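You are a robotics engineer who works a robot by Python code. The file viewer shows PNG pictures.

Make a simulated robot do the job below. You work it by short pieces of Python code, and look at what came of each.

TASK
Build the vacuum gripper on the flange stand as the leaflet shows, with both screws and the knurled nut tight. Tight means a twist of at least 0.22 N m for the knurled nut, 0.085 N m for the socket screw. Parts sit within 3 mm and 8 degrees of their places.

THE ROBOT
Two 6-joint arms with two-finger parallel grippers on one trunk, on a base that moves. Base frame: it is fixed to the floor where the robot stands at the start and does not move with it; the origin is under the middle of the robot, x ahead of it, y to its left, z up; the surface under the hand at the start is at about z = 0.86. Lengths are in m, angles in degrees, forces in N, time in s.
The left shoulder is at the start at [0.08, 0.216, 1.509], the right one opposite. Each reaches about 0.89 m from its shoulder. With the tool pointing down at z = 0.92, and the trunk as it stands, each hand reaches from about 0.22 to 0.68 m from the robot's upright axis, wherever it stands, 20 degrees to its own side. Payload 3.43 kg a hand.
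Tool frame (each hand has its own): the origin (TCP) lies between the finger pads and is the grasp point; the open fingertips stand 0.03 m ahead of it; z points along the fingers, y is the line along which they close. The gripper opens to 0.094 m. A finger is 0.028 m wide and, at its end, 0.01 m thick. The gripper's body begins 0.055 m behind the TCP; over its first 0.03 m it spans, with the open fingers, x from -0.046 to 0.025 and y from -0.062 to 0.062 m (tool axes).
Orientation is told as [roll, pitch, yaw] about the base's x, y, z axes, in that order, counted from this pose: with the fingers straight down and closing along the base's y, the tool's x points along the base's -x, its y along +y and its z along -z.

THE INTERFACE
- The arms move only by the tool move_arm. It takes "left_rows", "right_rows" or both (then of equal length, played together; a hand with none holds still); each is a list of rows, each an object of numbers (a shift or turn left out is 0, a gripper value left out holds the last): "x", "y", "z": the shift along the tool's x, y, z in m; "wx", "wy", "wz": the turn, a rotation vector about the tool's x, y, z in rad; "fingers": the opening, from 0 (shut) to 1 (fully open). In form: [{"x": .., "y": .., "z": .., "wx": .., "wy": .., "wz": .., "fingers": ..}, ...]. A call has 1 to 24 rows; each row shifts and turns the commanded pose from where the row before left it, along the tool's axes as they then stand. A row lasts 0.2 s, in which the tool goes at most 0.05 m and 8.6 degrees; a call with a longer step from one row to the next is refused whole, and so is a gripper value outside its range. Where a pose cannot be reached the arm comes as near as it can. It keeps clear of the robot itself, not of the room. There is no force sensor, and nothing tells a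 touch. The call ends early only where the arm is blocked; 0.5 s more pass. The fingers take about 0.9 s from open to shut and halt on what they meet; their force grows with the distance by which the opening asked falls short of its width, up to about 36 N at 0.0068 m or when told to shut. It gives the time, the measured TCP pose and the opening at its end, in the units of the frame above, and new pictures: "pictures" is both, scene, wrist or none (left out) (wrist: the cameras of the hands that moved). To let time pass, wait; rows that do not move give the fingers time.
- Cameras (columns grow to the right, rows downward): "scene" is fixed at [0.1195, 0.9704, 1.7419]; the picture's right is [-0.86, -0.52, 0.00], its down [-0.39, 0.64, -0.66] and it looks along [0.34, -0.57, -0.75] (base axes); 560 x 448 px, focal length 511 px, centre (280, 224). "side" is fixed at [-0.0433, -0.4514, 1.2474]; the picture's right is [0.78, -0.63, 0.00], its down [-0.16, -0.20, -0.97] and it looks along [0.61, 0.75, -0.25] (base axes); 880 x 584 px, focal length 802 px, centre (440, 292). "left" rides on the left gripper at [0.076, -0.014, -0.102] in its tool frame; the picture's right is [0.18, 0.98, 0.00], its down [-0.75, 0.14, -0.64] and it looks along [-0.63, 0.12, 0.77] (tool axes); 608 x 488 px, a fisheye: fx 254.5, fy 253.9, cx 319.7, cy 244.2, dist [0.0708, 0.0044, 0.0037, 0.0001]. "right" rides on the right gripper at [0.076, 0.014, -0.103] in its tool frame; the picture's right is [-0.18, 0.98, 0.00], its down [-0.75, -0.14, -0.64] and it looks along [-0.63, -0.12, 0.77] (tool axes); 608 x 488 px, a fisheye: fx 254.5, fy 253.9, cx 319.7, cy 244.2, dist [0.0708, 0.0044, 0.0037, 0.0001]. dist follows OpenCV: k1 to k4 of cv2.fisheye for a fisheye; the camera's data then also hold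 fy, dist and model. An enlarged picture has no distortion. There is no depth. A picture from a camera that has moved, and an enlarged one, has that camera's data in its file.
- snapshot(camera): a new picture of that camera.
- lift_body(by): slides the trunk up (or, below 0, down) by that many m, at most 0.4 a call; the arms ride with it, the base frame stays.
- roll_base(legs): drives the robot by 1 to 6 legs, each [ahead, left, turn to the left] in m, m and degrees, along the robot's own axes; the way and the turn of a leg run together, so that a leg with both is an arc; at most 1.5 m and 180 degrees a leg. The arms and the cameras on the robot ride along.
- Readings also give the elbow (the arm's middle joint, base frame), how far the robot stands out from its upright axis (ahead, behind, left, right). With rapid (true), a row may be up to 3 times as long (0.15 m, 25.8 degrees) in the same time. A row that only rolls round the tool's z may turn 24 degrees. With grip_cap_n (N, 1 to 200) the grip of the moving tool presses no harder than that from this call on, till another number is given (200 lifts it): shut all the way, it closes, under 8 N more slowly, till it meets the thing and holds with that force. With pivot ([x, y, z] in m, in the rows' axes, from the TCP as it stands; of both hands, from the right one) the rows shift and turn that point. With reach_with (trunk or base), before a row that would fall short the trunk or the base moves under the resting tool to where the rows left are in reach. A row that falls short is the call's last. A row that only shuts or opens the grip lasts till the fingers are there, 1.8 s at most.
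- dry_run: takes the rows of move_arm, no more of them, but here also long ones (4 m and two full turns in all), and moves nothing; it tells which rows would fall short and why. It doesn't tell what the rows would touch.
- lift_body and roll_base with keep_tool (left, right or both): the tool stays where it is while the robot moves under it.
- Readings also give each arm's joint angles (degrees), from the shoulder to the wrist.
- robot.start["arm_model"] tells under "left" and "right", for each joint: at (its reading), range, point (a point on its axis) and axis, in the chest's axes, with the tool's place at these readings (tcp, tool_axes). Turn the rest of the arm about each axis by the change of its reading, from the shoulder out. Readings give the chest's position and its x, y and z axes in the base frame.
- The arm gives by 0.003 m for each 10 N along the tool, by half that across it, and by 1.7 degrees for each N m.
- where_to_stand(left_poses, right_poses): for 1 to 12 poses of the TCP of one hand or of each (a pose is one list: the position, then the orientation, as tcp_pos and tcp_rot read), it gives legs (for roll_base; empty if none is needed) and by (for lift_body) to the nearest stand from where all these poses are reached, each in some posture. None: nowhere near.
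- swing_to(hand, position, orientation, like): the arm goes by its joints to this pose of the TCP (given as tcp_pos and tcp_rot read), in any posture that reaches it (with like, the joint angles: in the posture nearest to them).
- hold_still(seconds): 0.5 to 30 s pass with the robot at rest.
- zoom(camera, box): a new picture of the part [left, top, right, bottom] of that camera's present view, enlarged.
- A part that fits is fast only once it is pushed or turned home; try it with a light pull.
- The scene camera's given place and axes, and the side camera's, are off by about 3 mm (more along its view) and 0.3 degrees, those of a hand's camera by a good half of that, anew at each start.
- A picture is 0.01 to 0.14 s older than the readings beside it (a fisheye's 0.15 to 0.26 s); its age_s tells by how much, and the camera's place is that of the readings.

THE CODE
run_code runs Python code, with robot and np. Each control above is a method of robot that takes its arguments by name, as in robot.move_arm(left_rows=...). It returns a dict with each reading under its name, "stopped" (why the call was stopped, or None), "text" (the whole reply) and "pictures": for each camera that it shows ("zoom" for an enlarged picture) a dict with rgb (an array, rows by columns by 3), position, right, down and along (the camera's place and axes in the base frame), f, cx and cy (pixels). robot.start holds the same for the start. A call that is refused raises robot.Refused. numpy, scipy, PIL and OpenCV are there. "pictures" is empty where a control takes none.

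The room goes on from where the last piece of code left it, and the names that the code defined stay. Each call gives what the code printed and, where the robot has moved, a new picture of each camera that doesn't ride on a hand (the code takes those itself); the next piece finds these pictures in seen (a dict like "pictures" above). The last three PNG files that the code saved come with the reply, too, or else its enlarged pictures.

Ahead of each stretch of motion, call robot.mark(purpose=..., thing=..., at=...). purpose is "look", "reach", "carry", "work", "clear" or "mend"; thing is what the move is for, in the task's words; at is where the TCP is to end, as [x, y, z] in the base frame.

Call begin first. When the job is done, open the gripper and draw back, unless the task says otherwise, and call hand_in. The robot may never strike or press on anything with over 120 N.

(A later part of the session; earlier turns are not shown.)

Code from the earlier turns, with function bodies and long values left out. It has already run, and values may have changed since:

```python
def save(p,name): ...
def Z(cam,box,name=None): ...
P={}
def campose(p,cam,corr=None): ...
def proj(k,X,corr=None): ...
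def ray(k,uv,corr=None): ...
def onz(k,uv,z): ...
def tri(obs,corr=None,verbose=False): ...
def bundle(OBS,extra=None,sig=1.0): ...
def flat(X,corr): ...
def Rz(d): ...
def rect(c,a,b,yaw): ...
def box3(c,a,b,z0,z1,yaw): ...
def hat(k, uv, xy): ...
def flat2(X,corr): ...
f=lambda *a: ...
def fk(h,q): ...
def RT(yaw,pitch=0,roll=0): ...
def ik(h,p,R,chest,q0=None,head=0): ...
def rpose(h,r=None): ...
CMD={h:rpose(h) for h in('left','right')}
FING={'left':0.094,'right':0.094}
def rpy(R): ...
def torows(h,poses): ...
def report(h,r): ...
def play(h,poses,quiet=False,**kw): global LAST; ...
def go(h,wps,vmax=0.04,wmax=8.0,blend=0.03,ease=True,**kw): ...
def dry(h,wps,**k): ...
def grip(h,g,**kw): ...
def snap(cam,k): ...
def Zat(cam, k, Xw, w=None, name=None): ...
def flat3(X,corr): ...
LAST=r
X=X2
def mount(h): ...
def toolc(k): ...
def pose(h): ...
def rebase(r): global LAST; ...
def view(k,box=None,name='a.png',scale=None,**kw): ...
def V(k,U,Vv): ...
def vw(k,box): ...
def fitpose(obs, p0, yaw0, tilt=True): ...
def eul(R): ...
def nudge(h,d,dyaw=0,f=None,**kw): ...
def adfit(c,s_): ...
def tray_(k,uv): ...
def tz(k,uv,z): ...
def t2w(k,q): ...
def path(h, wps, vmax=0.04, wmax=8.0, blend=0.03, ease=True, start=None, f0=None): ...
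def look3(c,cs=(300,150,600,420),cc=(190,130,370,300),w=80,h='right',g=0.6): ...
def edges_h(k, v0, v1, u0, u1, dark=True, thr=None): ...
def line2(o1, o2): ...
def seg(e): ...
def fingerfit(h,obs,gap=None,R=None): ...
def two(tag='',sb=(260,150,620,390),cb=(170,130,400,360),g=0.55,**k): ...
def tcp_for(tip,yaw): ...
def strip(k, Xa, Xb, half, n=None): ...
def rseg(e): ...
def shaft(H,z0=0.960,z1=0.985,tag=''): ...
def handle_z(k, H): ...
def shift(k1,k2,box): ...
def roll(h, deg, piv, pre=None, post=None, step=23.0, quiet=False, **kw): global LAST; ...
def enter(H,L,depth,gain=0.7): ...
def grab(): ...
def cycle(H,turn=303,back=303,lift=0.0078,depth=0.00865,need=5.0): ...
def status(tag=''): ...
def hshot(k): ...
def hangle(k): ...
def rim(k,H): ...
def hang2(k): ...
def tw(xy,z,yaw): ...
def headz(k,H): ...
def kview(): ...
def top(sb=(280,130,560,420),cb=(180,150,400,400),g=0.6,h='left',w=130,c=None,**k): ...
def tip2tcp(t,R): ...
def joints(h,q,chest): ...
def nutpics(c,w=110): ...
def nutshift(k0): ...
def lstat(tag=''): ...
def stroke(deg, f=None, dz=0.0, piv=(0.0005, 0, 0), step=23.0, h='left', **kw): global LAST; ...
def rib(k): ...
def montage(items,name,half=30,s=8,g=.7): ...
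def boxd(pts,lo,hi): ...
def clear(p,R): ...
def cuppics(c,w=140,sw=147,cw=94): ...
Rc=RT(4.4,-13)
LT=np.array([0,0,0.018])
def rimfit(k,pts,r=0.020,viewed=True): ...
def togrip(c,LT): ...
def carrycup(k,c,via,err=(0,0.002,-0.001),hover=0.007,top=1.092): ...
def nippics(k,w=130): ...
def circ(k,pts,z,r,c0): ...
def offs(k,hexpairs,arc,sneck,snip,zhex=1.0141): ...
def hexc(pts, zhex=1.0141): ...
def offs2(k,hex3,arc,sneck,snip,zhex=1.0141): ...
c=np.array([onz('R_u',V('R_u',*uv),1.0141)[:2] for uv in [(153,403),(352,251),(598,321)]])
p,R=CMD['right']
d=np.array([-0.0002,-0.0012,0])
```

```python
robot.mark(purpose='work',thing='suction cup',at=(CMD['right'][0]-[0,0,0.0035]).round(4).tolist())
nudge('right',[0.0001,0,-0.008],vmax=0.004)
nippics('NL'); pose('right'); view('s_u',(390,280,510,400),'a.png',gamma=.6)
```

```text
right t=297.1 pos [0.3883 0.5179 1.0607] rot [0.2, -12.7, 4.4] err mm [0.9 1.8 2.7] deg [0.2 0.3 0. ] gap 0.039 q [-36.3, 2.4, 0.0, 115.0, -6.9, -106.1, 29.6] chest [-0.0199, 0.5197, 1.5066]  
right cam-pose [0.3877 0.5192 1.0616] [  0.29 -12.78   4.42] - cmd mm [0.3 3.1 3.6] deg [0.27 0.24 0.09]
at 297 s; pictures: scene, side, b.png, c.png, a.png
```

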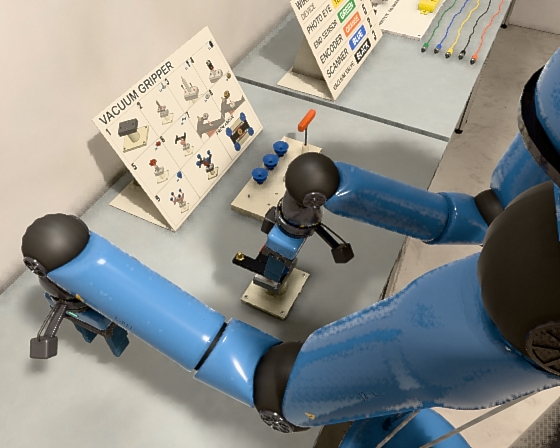

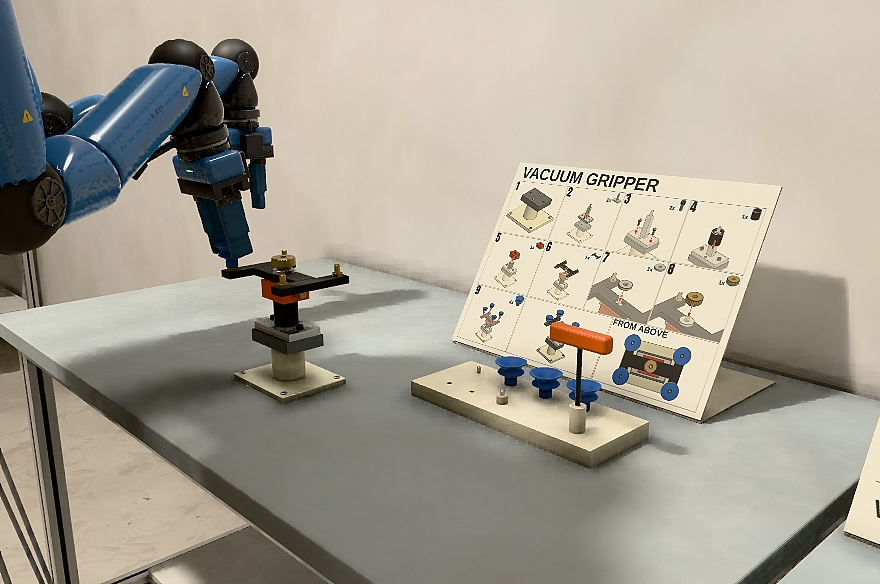

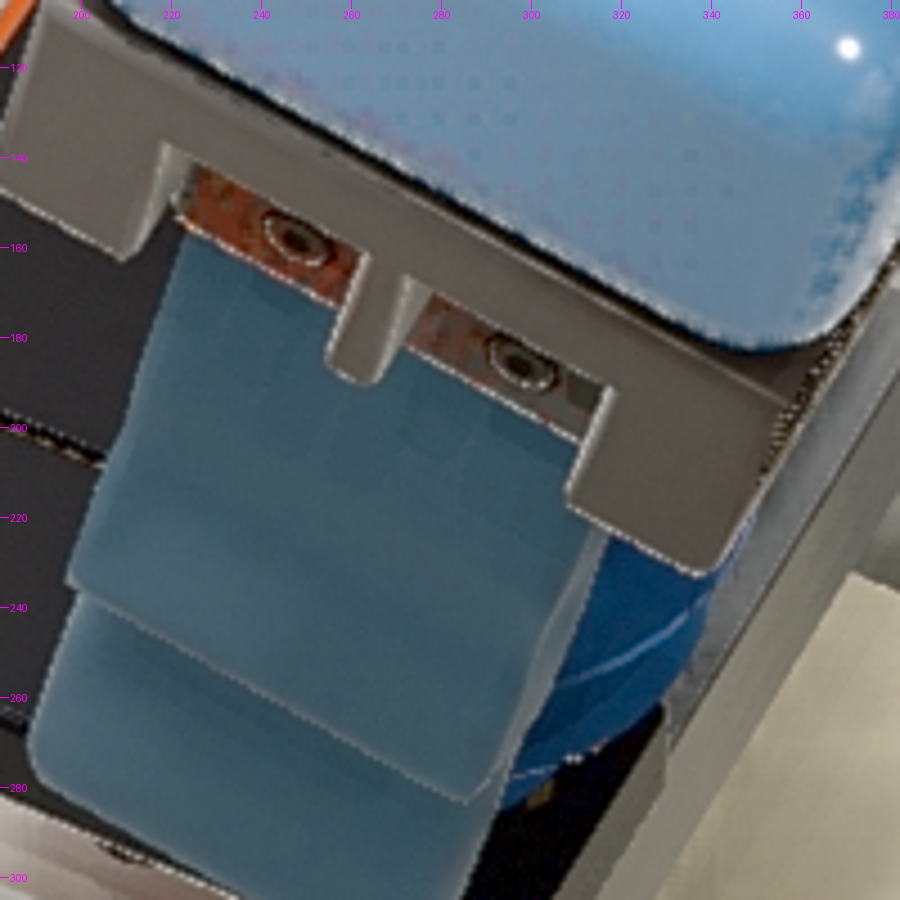

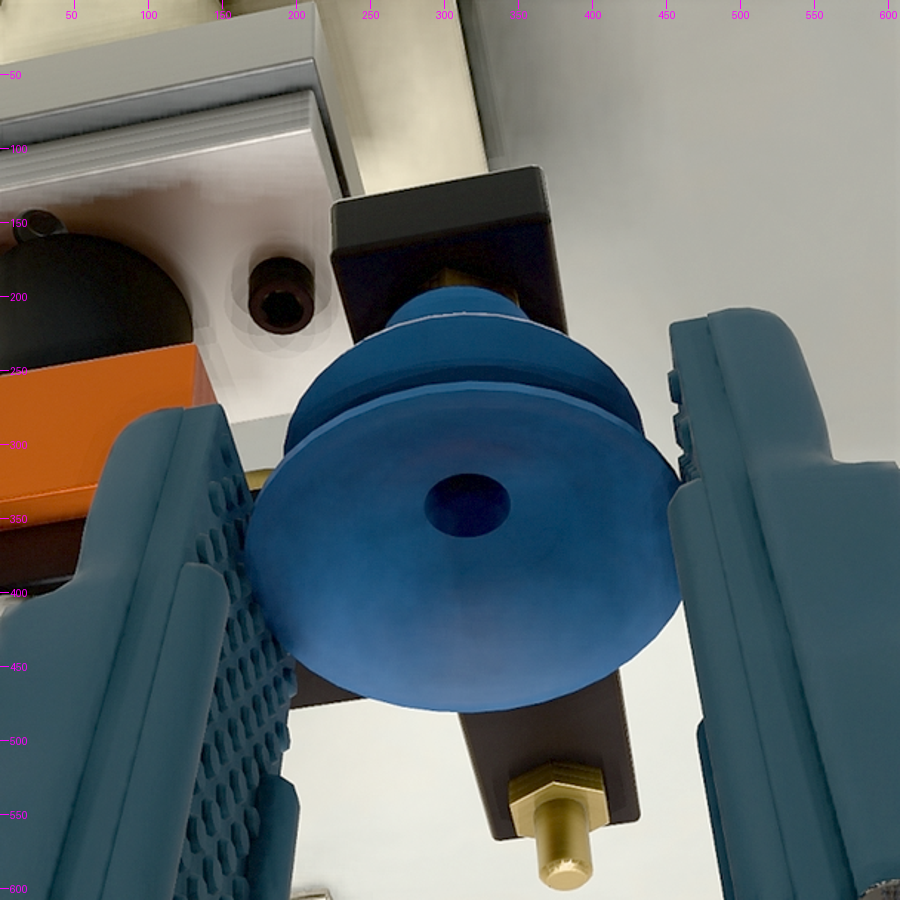

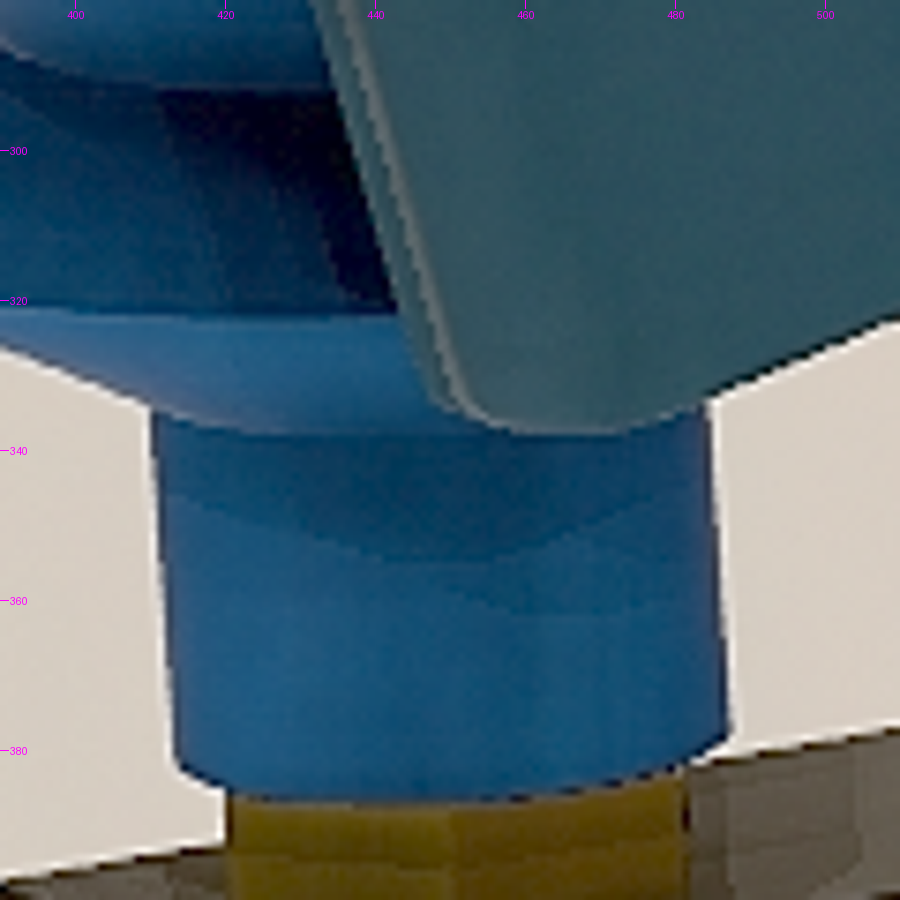

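```python
P['s_seat']=P['s_u']
nudge('right',[0,0,0.0056],vmax=0.005)
nippics('NL'); pose('right'); view('s_u',(390,280,510,400),'a.png',gamma=.6); print(shift('s_seat','s_u',(400,340,500,384)))
```

```text
right t=298.2 pos [0.388 0.519 1.062] rot [0.4, -12.7, 4.3] err mm [ 0.6  2.9 -1.6] deg [ 0.4  0.3 -0. ] gap 0.0391 q [-36.2, 2.5, 0.0, 115.5, -6.7, -106.8, 29.5] chest [-0.0198, 0.5216, 1.5094]  
right cam-pose [0.3875 0.5182 1.0636] [  0.36 -12.7    4.3 ] - cmd mm [0.1 2.1 0. ] deg [ 0.33  0.33 -0.02]
(np.float32(-2.0773315), np.float32(-15.70636), 0.95774906873703)
at 298 s; pictures: scene, side, b.png, c.png, a.png
```

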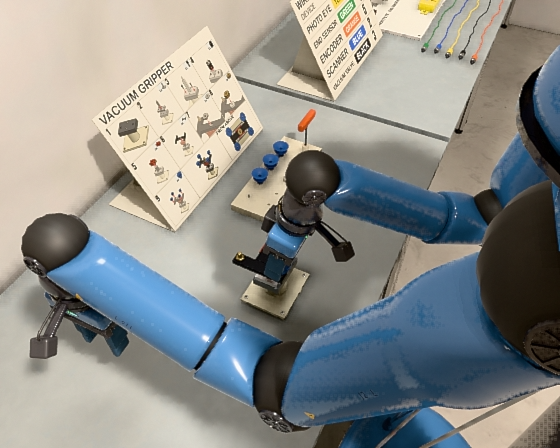

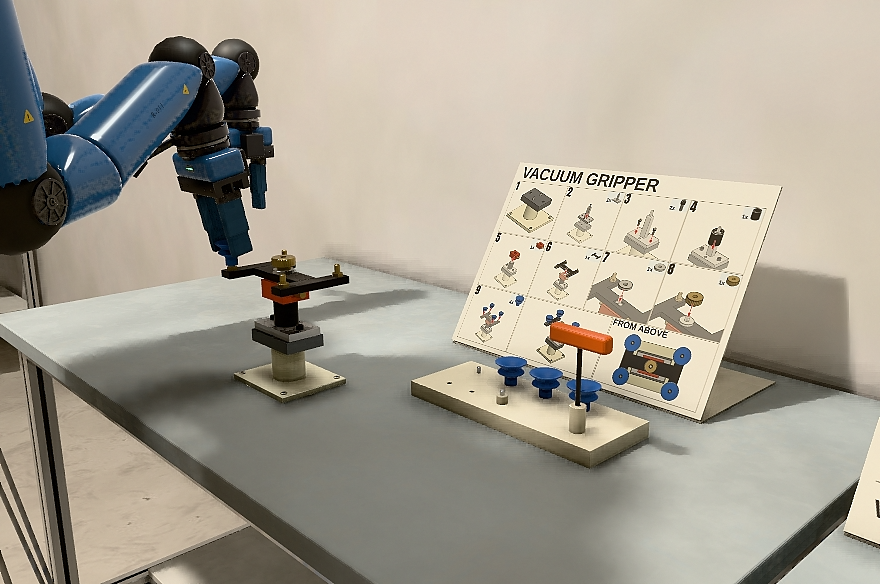

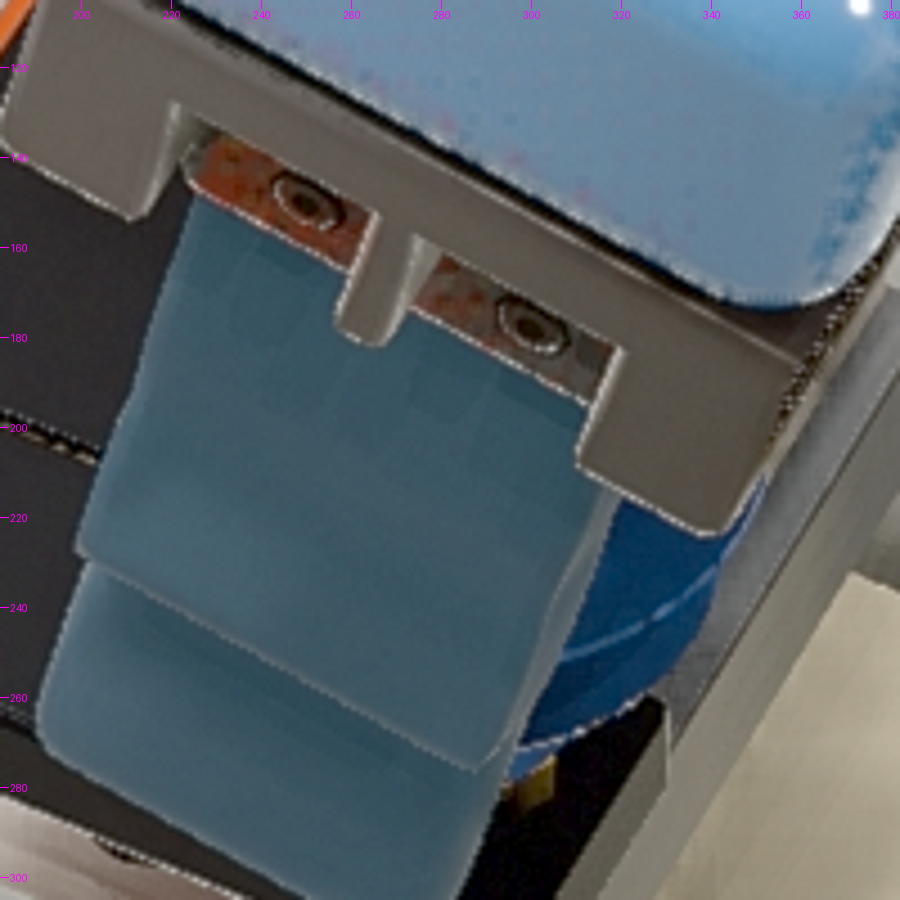

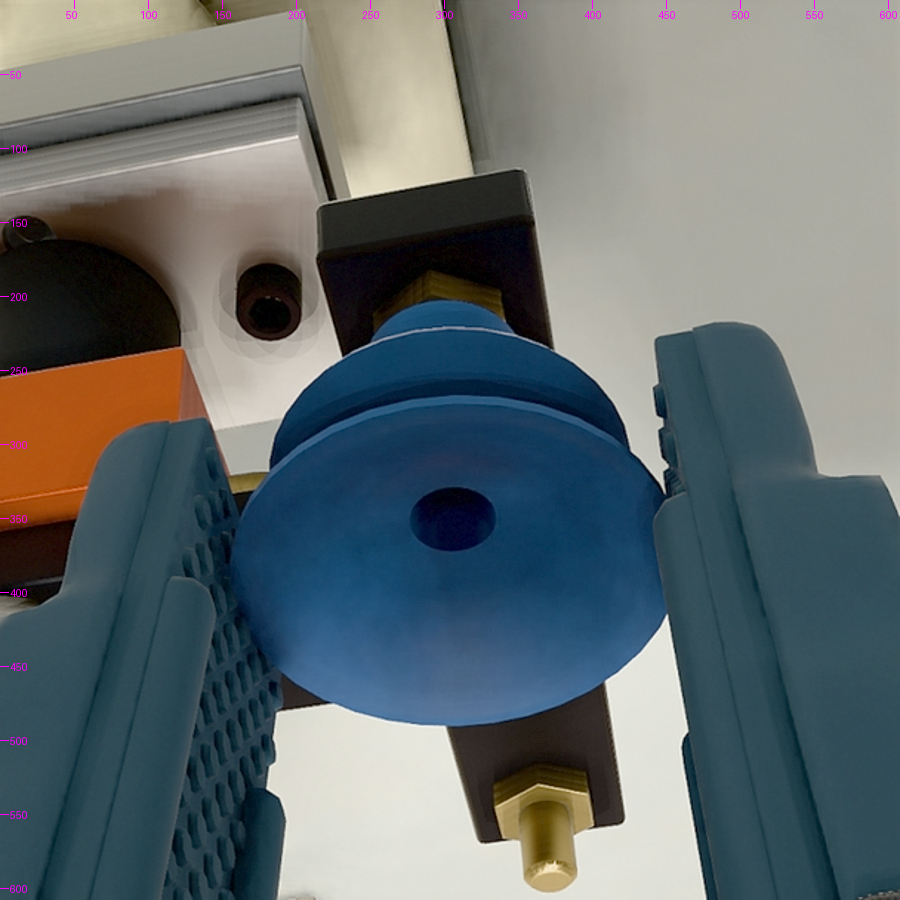

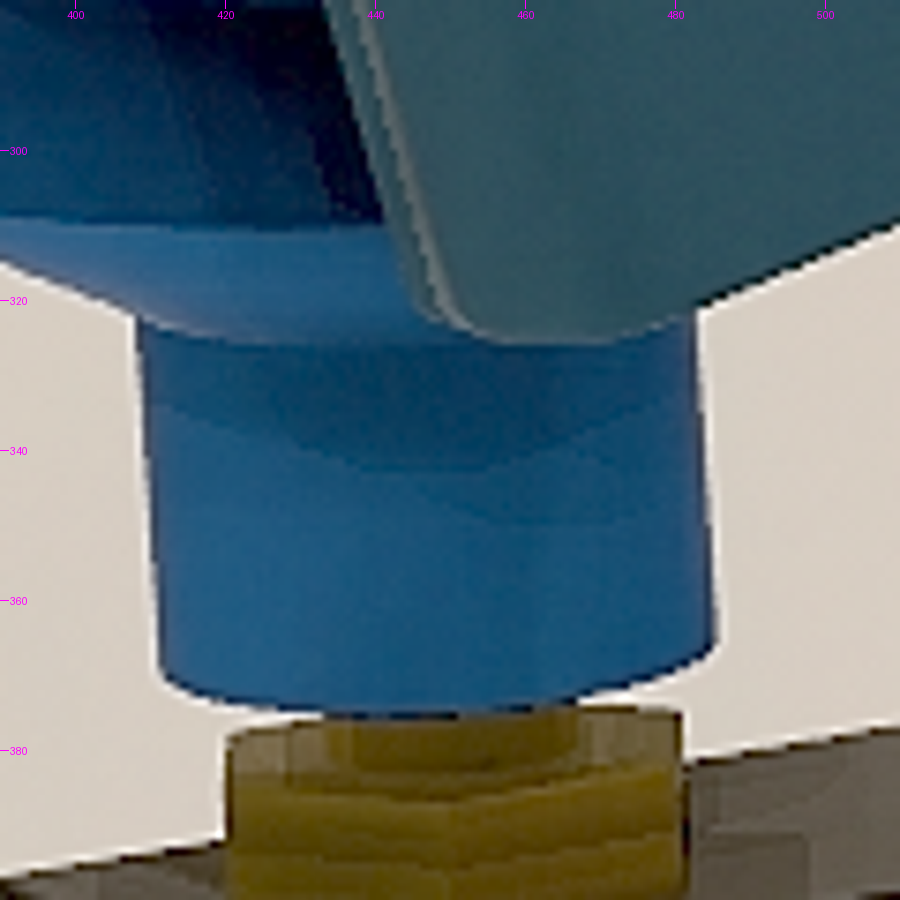

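```python
P['s_l']=Z('side',[455,285,575,365]); view('s_l',None,'a.png',gamma=.9)
P['c_l']=Z('scene',[150,140,240,230]); view('c_l',None,'b.png',gamma=.9)
P['s_l2']=Z('side',[590,310,730,410]); view('s_l2',None,'c.png',gamma=.9)
```

```text
at 298 s; pictures: a.png, b.png, c.png
```

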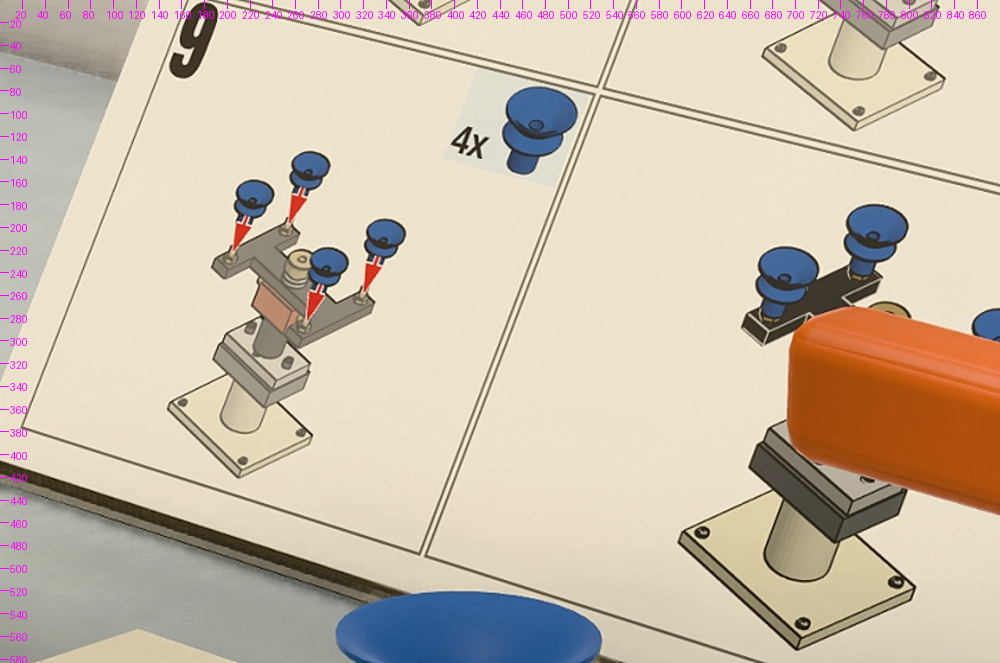

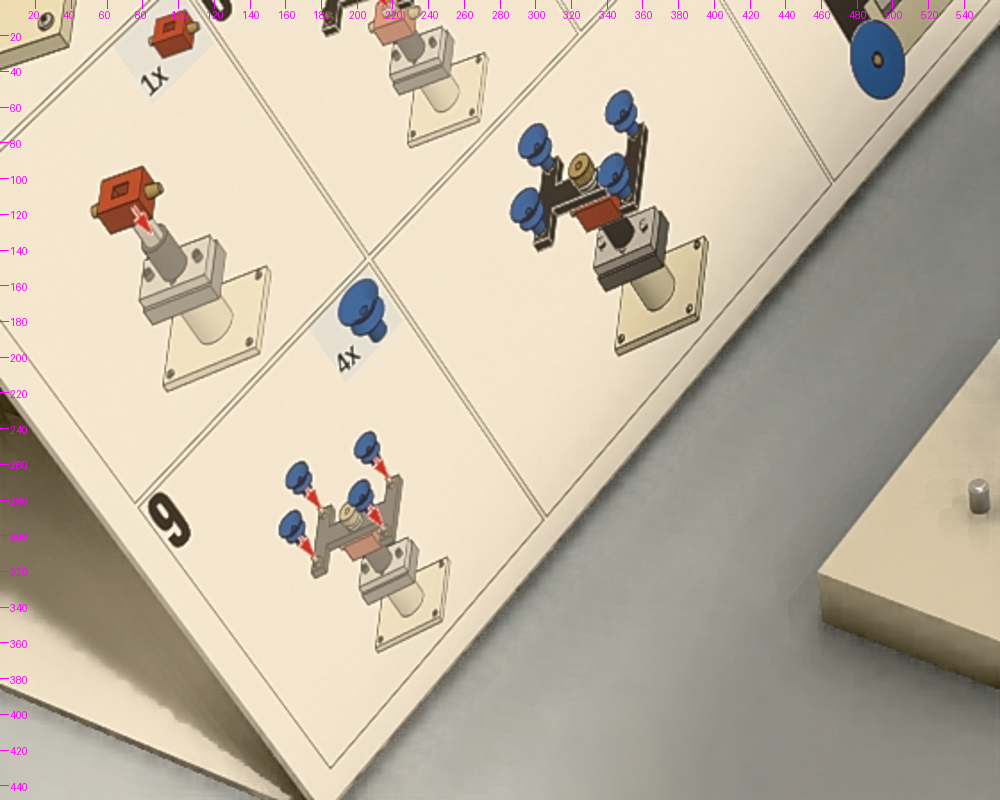

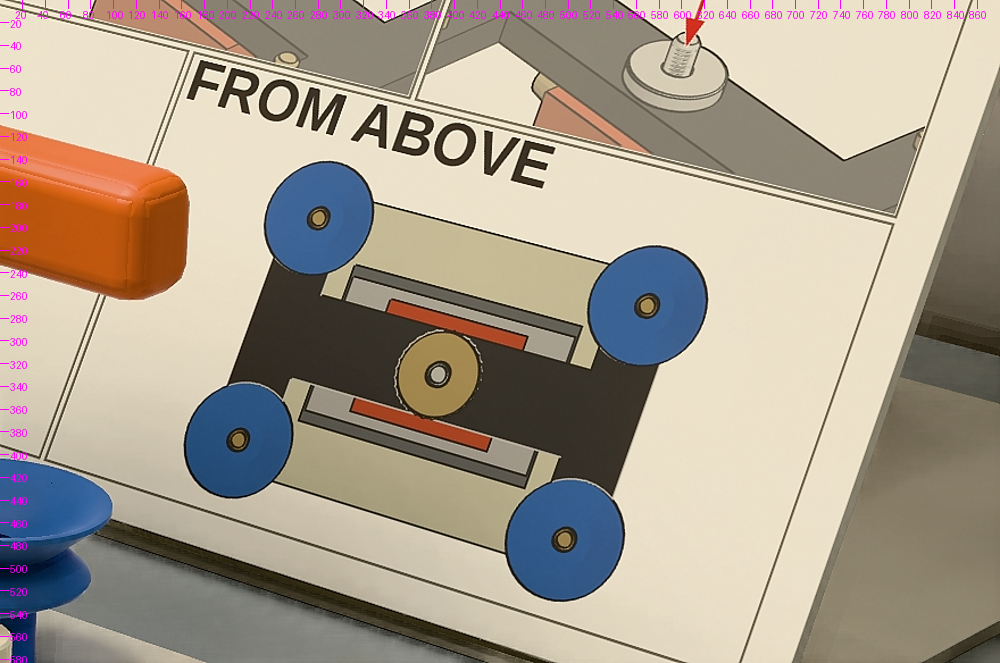

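```python
print(CMD['right'][0])
def neckv(k='s_u'):
    return shift('s_seat',k,(404,345,440,386))
nudge('right',[0.0003,0,-0.0102],vmax=0.005)
nippics('NL'); print('pushed',neckv()); view('s_u',(390,280,510,400),'b.png',gamma=.6)
nudge('right',[-0.0002,0,0.0096],vmax=0.005)
Zat('side','s_u',X['nNL']+[0,0,0.008],147); print('pulled',neckv()); view('s_u',(390,280,510,400),'a.png',gamma=.6); pose('right')
```

```text
[0.3874 0.5161 1.0636]
right t=299.3 pos [0.3879 0.5201 1.0604] rot [0.4, -13.1, 4.4] err mm [0.2 4.  7. ] deg [ 0.4 -0.1  0.1] gap 0.0392 q [-36.4, 2.3, 0.0, 114.7, -6.9, -105.5, 29.7] chest [-0.0223, 0.52, 1.5083]  
pushed (np.float32(-0.97454834), np.float32(1.6405945), 0.9927540421485901)
right t=300.1 pos [0.3881 0.5182 1.062 ] rot [0.4, -12.7, 4.4] err mm [ 0.6  2.1 -1. ] deg [0.4 0.3 0.1] gap 0.0388 q [-36.3, 2.5, 0.0, 115.2, -6.7, -106.5, 29.6] chest [-0.0189, 0.5199, 1.5083]  
pulled (np.float32(-2.2198792), np.float32(-4.705597), 0.9848897457122803)
right cam-pose [0.3871 0.5188 1.0623] [  0.34 -12.65   4.37] - cmd mm [-0.4  2.7 -0.8] deg [0.3  0.37 0.04]
at 300 s; pictures: scene, side, c.png, b.png, a.png
```

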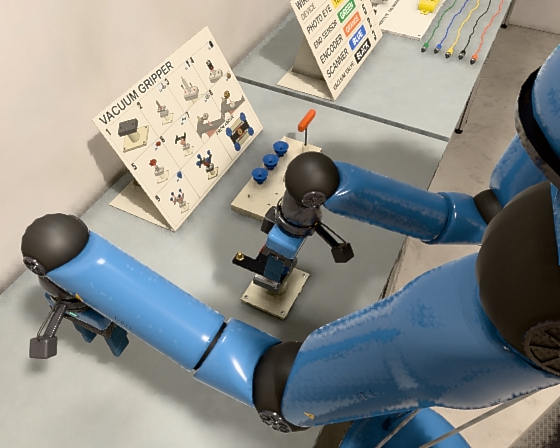

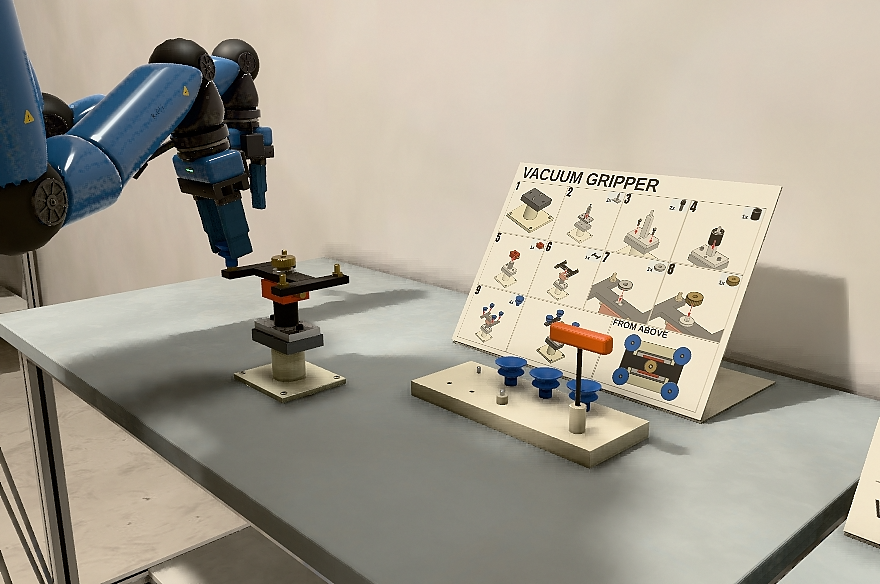

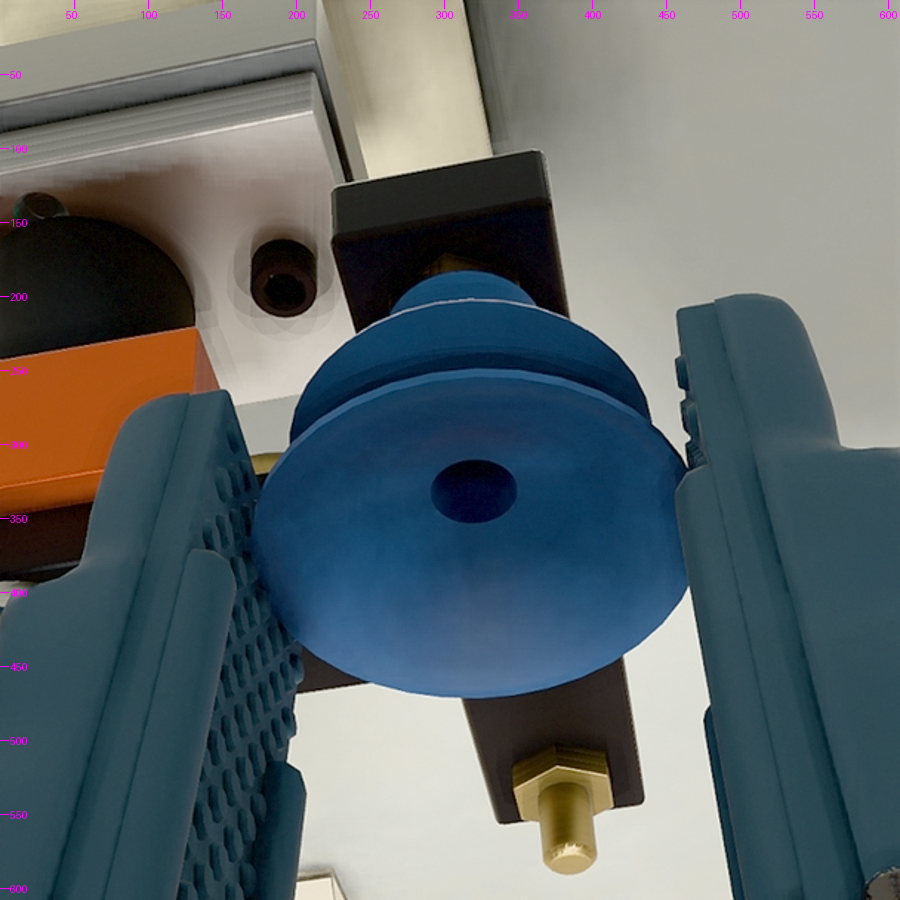

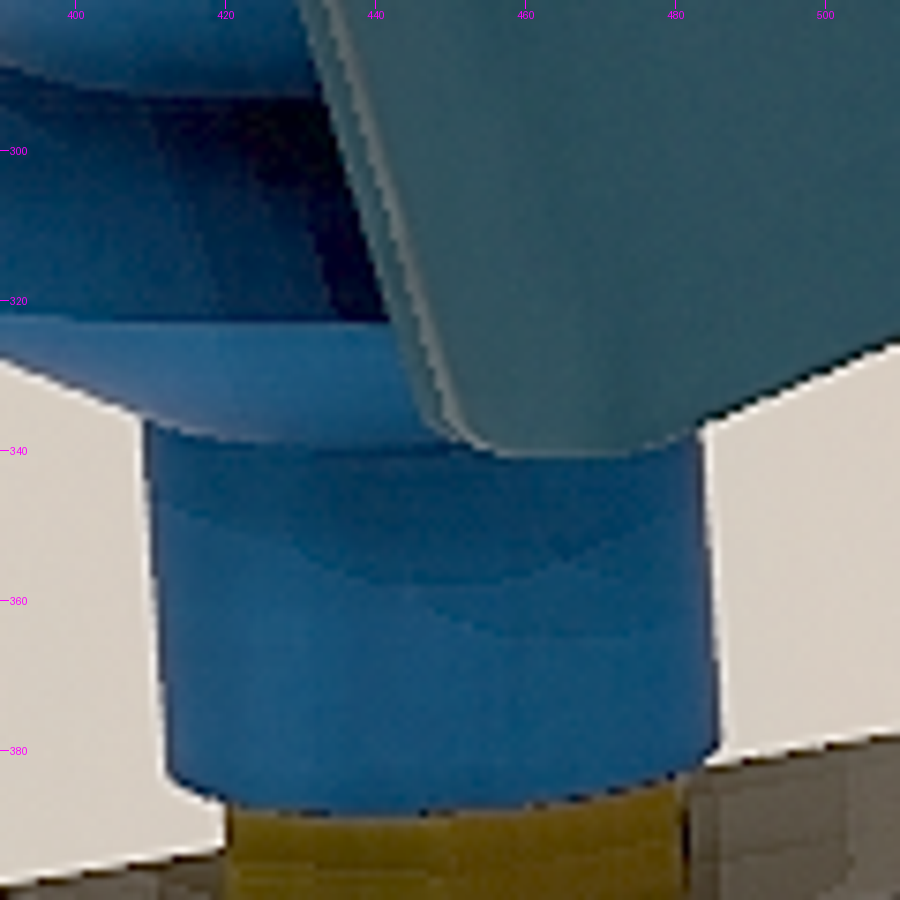

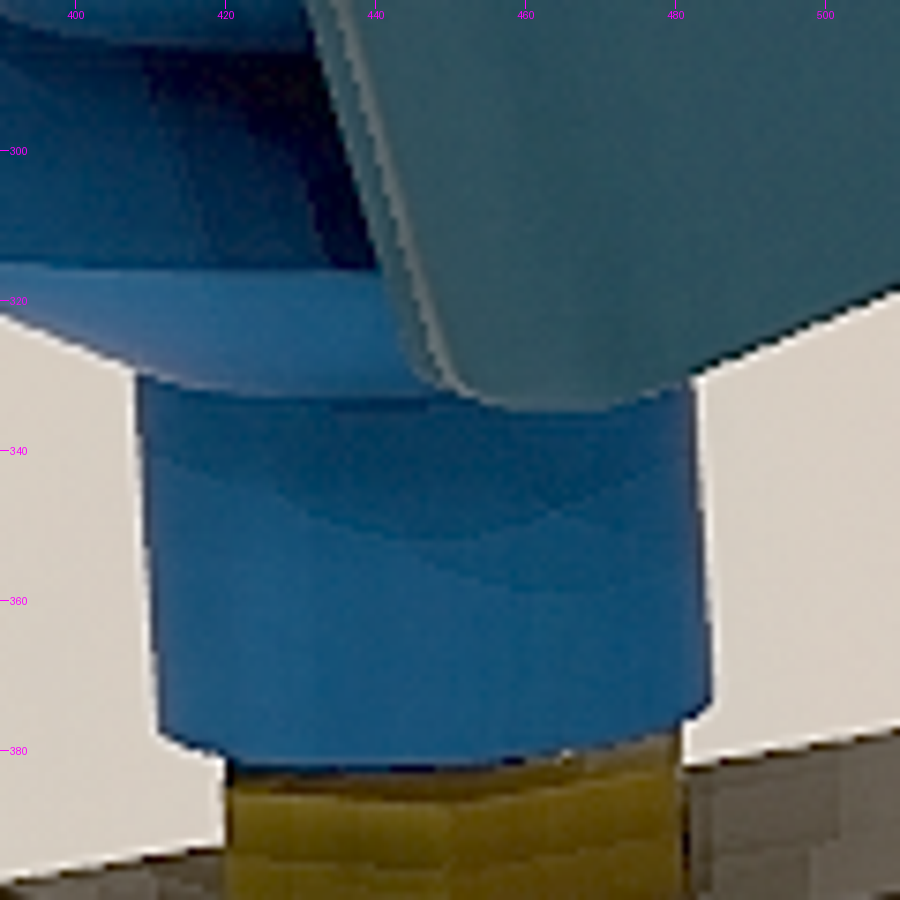

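```python
robot.mark(purpose='clear',thing='suction cup',at=(CMD['right'][0]+[0,0,0.03]).round(4).tolist())
grip('right',0.045)
nippics('NL'); print(neckv()); view('s_u',(390,280,510,400),'a.png',gamma=.6)
```

```text
right t=300.9 pos [0.387  0.5193 1.0633] rot [0.3, -12.8, 4.5] err mm [-0.5  3.2  0.3] deg [0.3 0.2 0.2] gap 0.0449 q [-36.3, 2.5, 0.0, 115.2, -6.7, -106.6, 29.6] chest [-0.0193, 0.5197, 1.5085]  
(np.float32(-1.0714722), np.float32(1.0609436), 0.995942234992981)
at 301 s; pictures: scene, side, b.png, c.png, a.png
```

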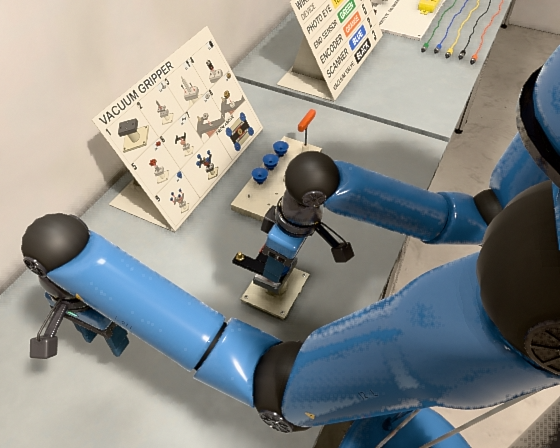

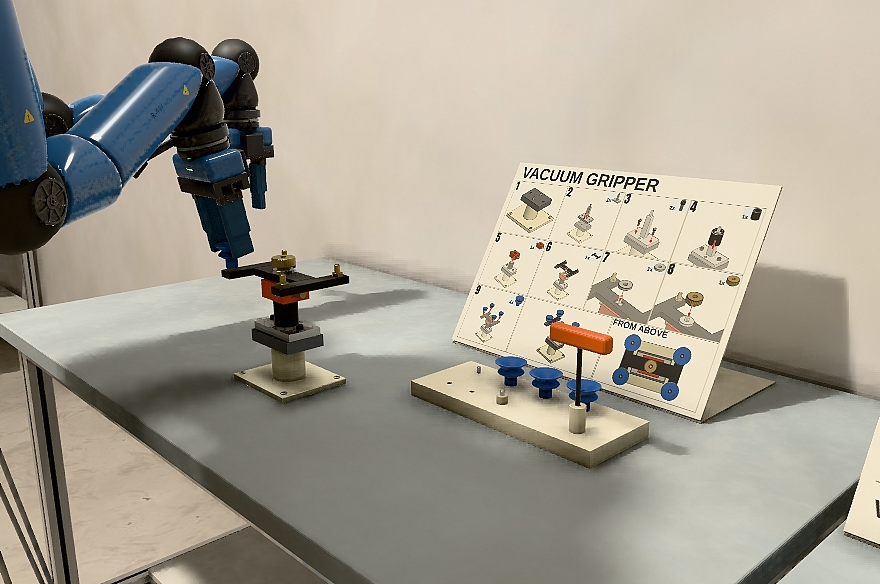

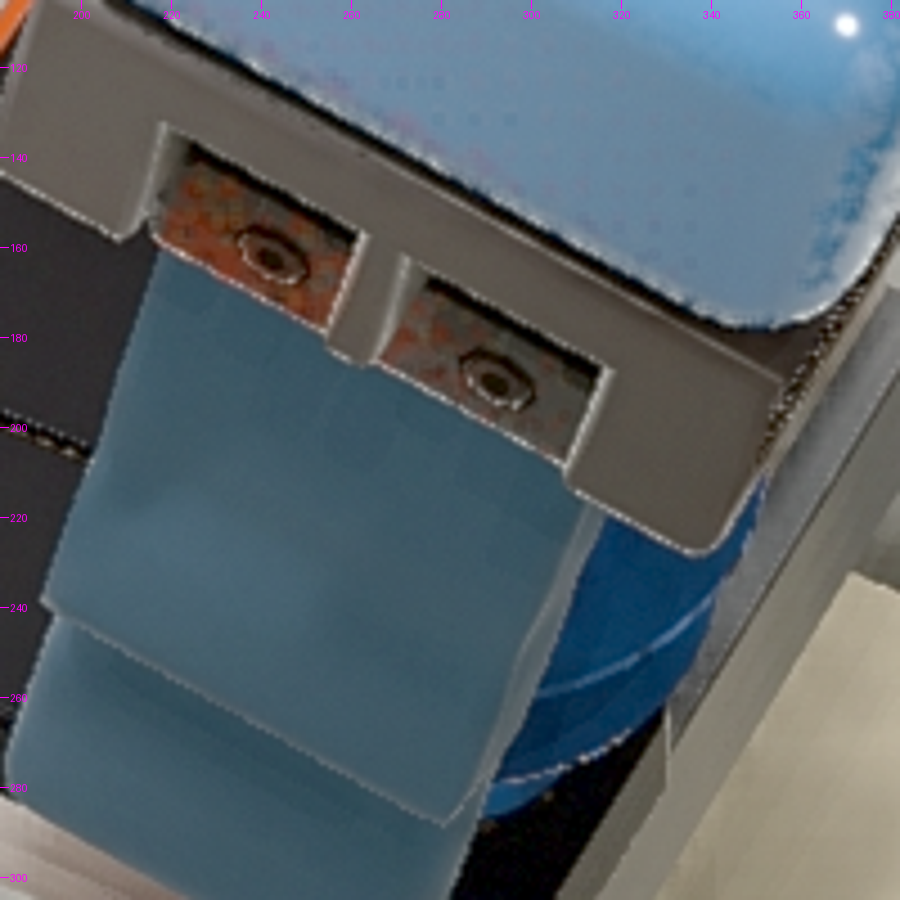

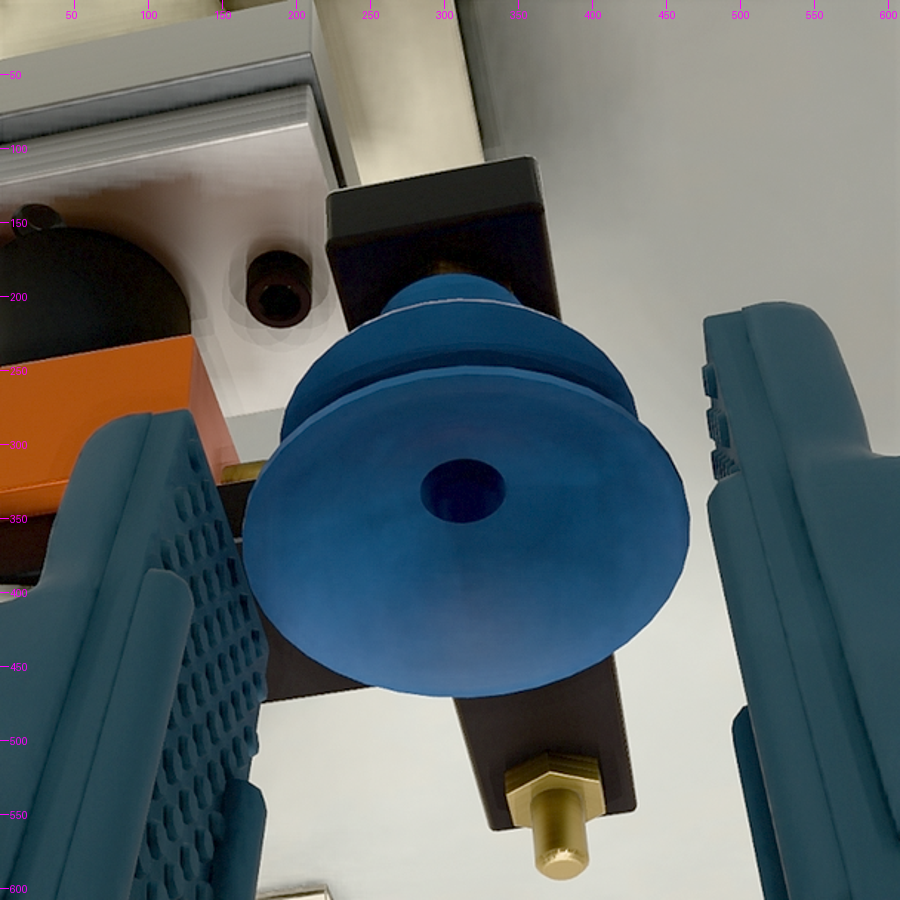

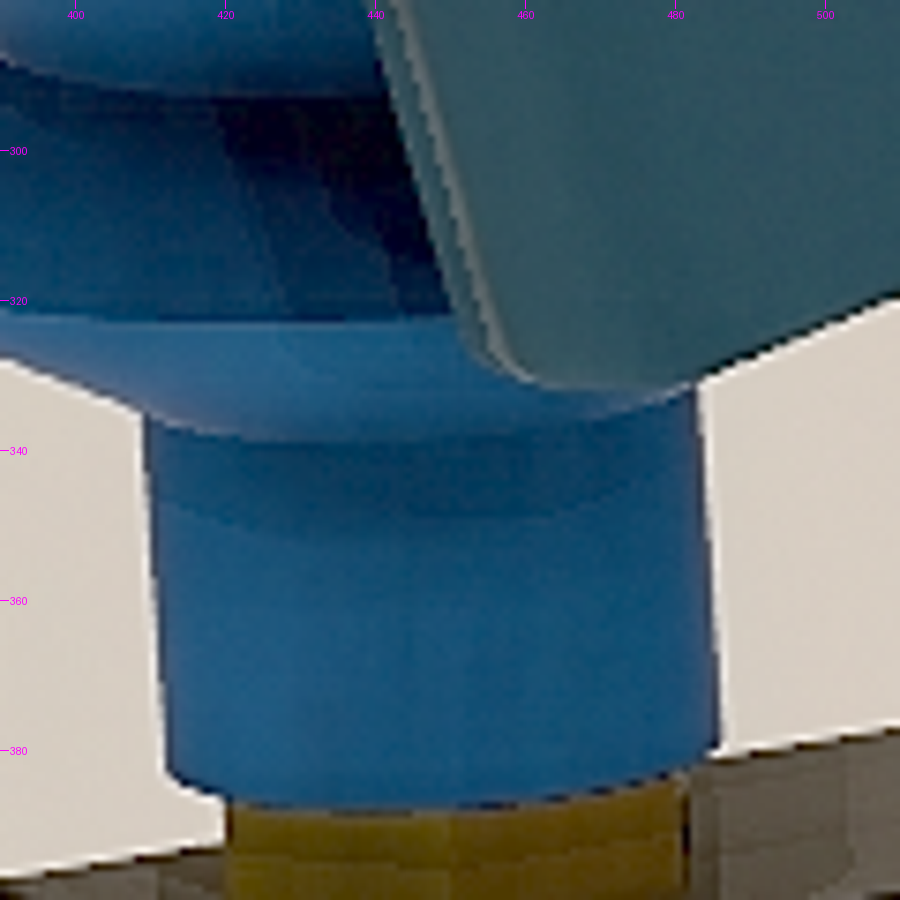

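```python
ERR=np.array([-0.0018,0.0033,-0.003])
def tocup(i,Rc,LT,via,top=1.093):
    p,R=CMD['right']; g=X['cup%d'%i]-Rc@LT-ERR
    wps=[(np.array([p[0],p[1],top]),R,None)]+[(np.array(v,float),Rc,None) for v in via]+[(g+[0,0,0.055],Rc,None),(g+[0,0,0.024],Rc,None)]
    pts=path('right',wps,blend=0.012); rows,_,_=torows('right',pts); r=robot.dry_run(right_rows=rows[:24]); print(len(rows),r['text'])
    if 'every row' in r['text']:
        play('right',pts[:1],quiet=True) if False else None
        robot.mark(purpose='reach',thing='suction cup %d'%i,at=(X['cup%d'%i]-Rc@LT).round(4).tolist())
        play('right',pts); return True
p,R=CMD['right']
print(np.round([q for q,_,_ in path('right',[(np.array([p[0],p[1],1.093]),R,None),(np.array([0.53,0.35,1.088]),Rc,None),(X['cup2']+[0,0,0.07],Rc,None),(X['cup2']+[0,0,0.04],Rc,None)],blend=0.012)],4))
```

```text
[[0.3876 0.5159 1.0842]
 [0.4098 0.4901 1.0922]
 [0.4348 0.4609 1.0913]
 [0.4599 0.4317 1.0905]
 [0.4849 0.4026 1.0896]
 [0.51   0.3734 1.0887]
 [0.534  0.3446 1.083 ]
 [0.5529 0.3194 1.0609]
 [0.5718 0.2943 1.0387]
 [0.5906 0.2692 1.0165]
 [0.6094 0.2441 0.9943]
 [0.622  0.2274 0.9648]
 [0.622  0.2274 0.9495]]
at 301 s; pictures: none, as the robot has not moved
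```

```python
def tocup(i,Rc,LT,via,top=1.09):
    p,R=CMD['right']; g=X['cup%d'%i]-Rc@LT-ERR; up=np.array([p[0],p[1],top])
    wps=[(np.array(v,float),Rc,None) for v in via]+[(g+[0,0,0.055],Rc,None),(g+[0,0,0.024],Rc,None)]
    f=FING['right']; rise=[(p+(up-p)*0.55,R,f),(up,R,f)]
    pts=path('right',wps,blend=0.02,start=(up,R)); rows,_,_=torows('right',rise+pts); r=robot.dry_run(right_rows=rows[:24]); print(len(rows),r['text'])
    if 'every row' in r['text']:
        play('right',rise,quiet=True)
        robot.mark(purpose='reach',thing='suction cup %d'%i,at=(X['cup%d'%i]-Rc@LT).round(4).tolist())
        play('right',pts); return True
if tocup(2,Rc,LT,[(0.53,0.35,1.085)]): cuppics(X['cup2']); pose('right')
```

```text
14 every row is in reach
right t=304.6 pos [0.6196 0.2273 0.9509] rot [0.3, -12.8, 4.5] err mm [-0.2  3.5 -3.1] deg [0.3 0.2 0.2] gap 0.0449 q [9.4, 28.5, 0.0, 57.9, 3.5, -74.2, -14.2] chest [-0.0194, 0.5199, 1.5085]  
right cam-pose [0.6181 0.2265 0.9509] [  0.41 -12.6    4.32] - cmd mm [-1.7  2.7 -3.1] deg [0.37 0.43 0.01]
at 305 s; pictures: scene, side, a.png, b.png, c.png
```

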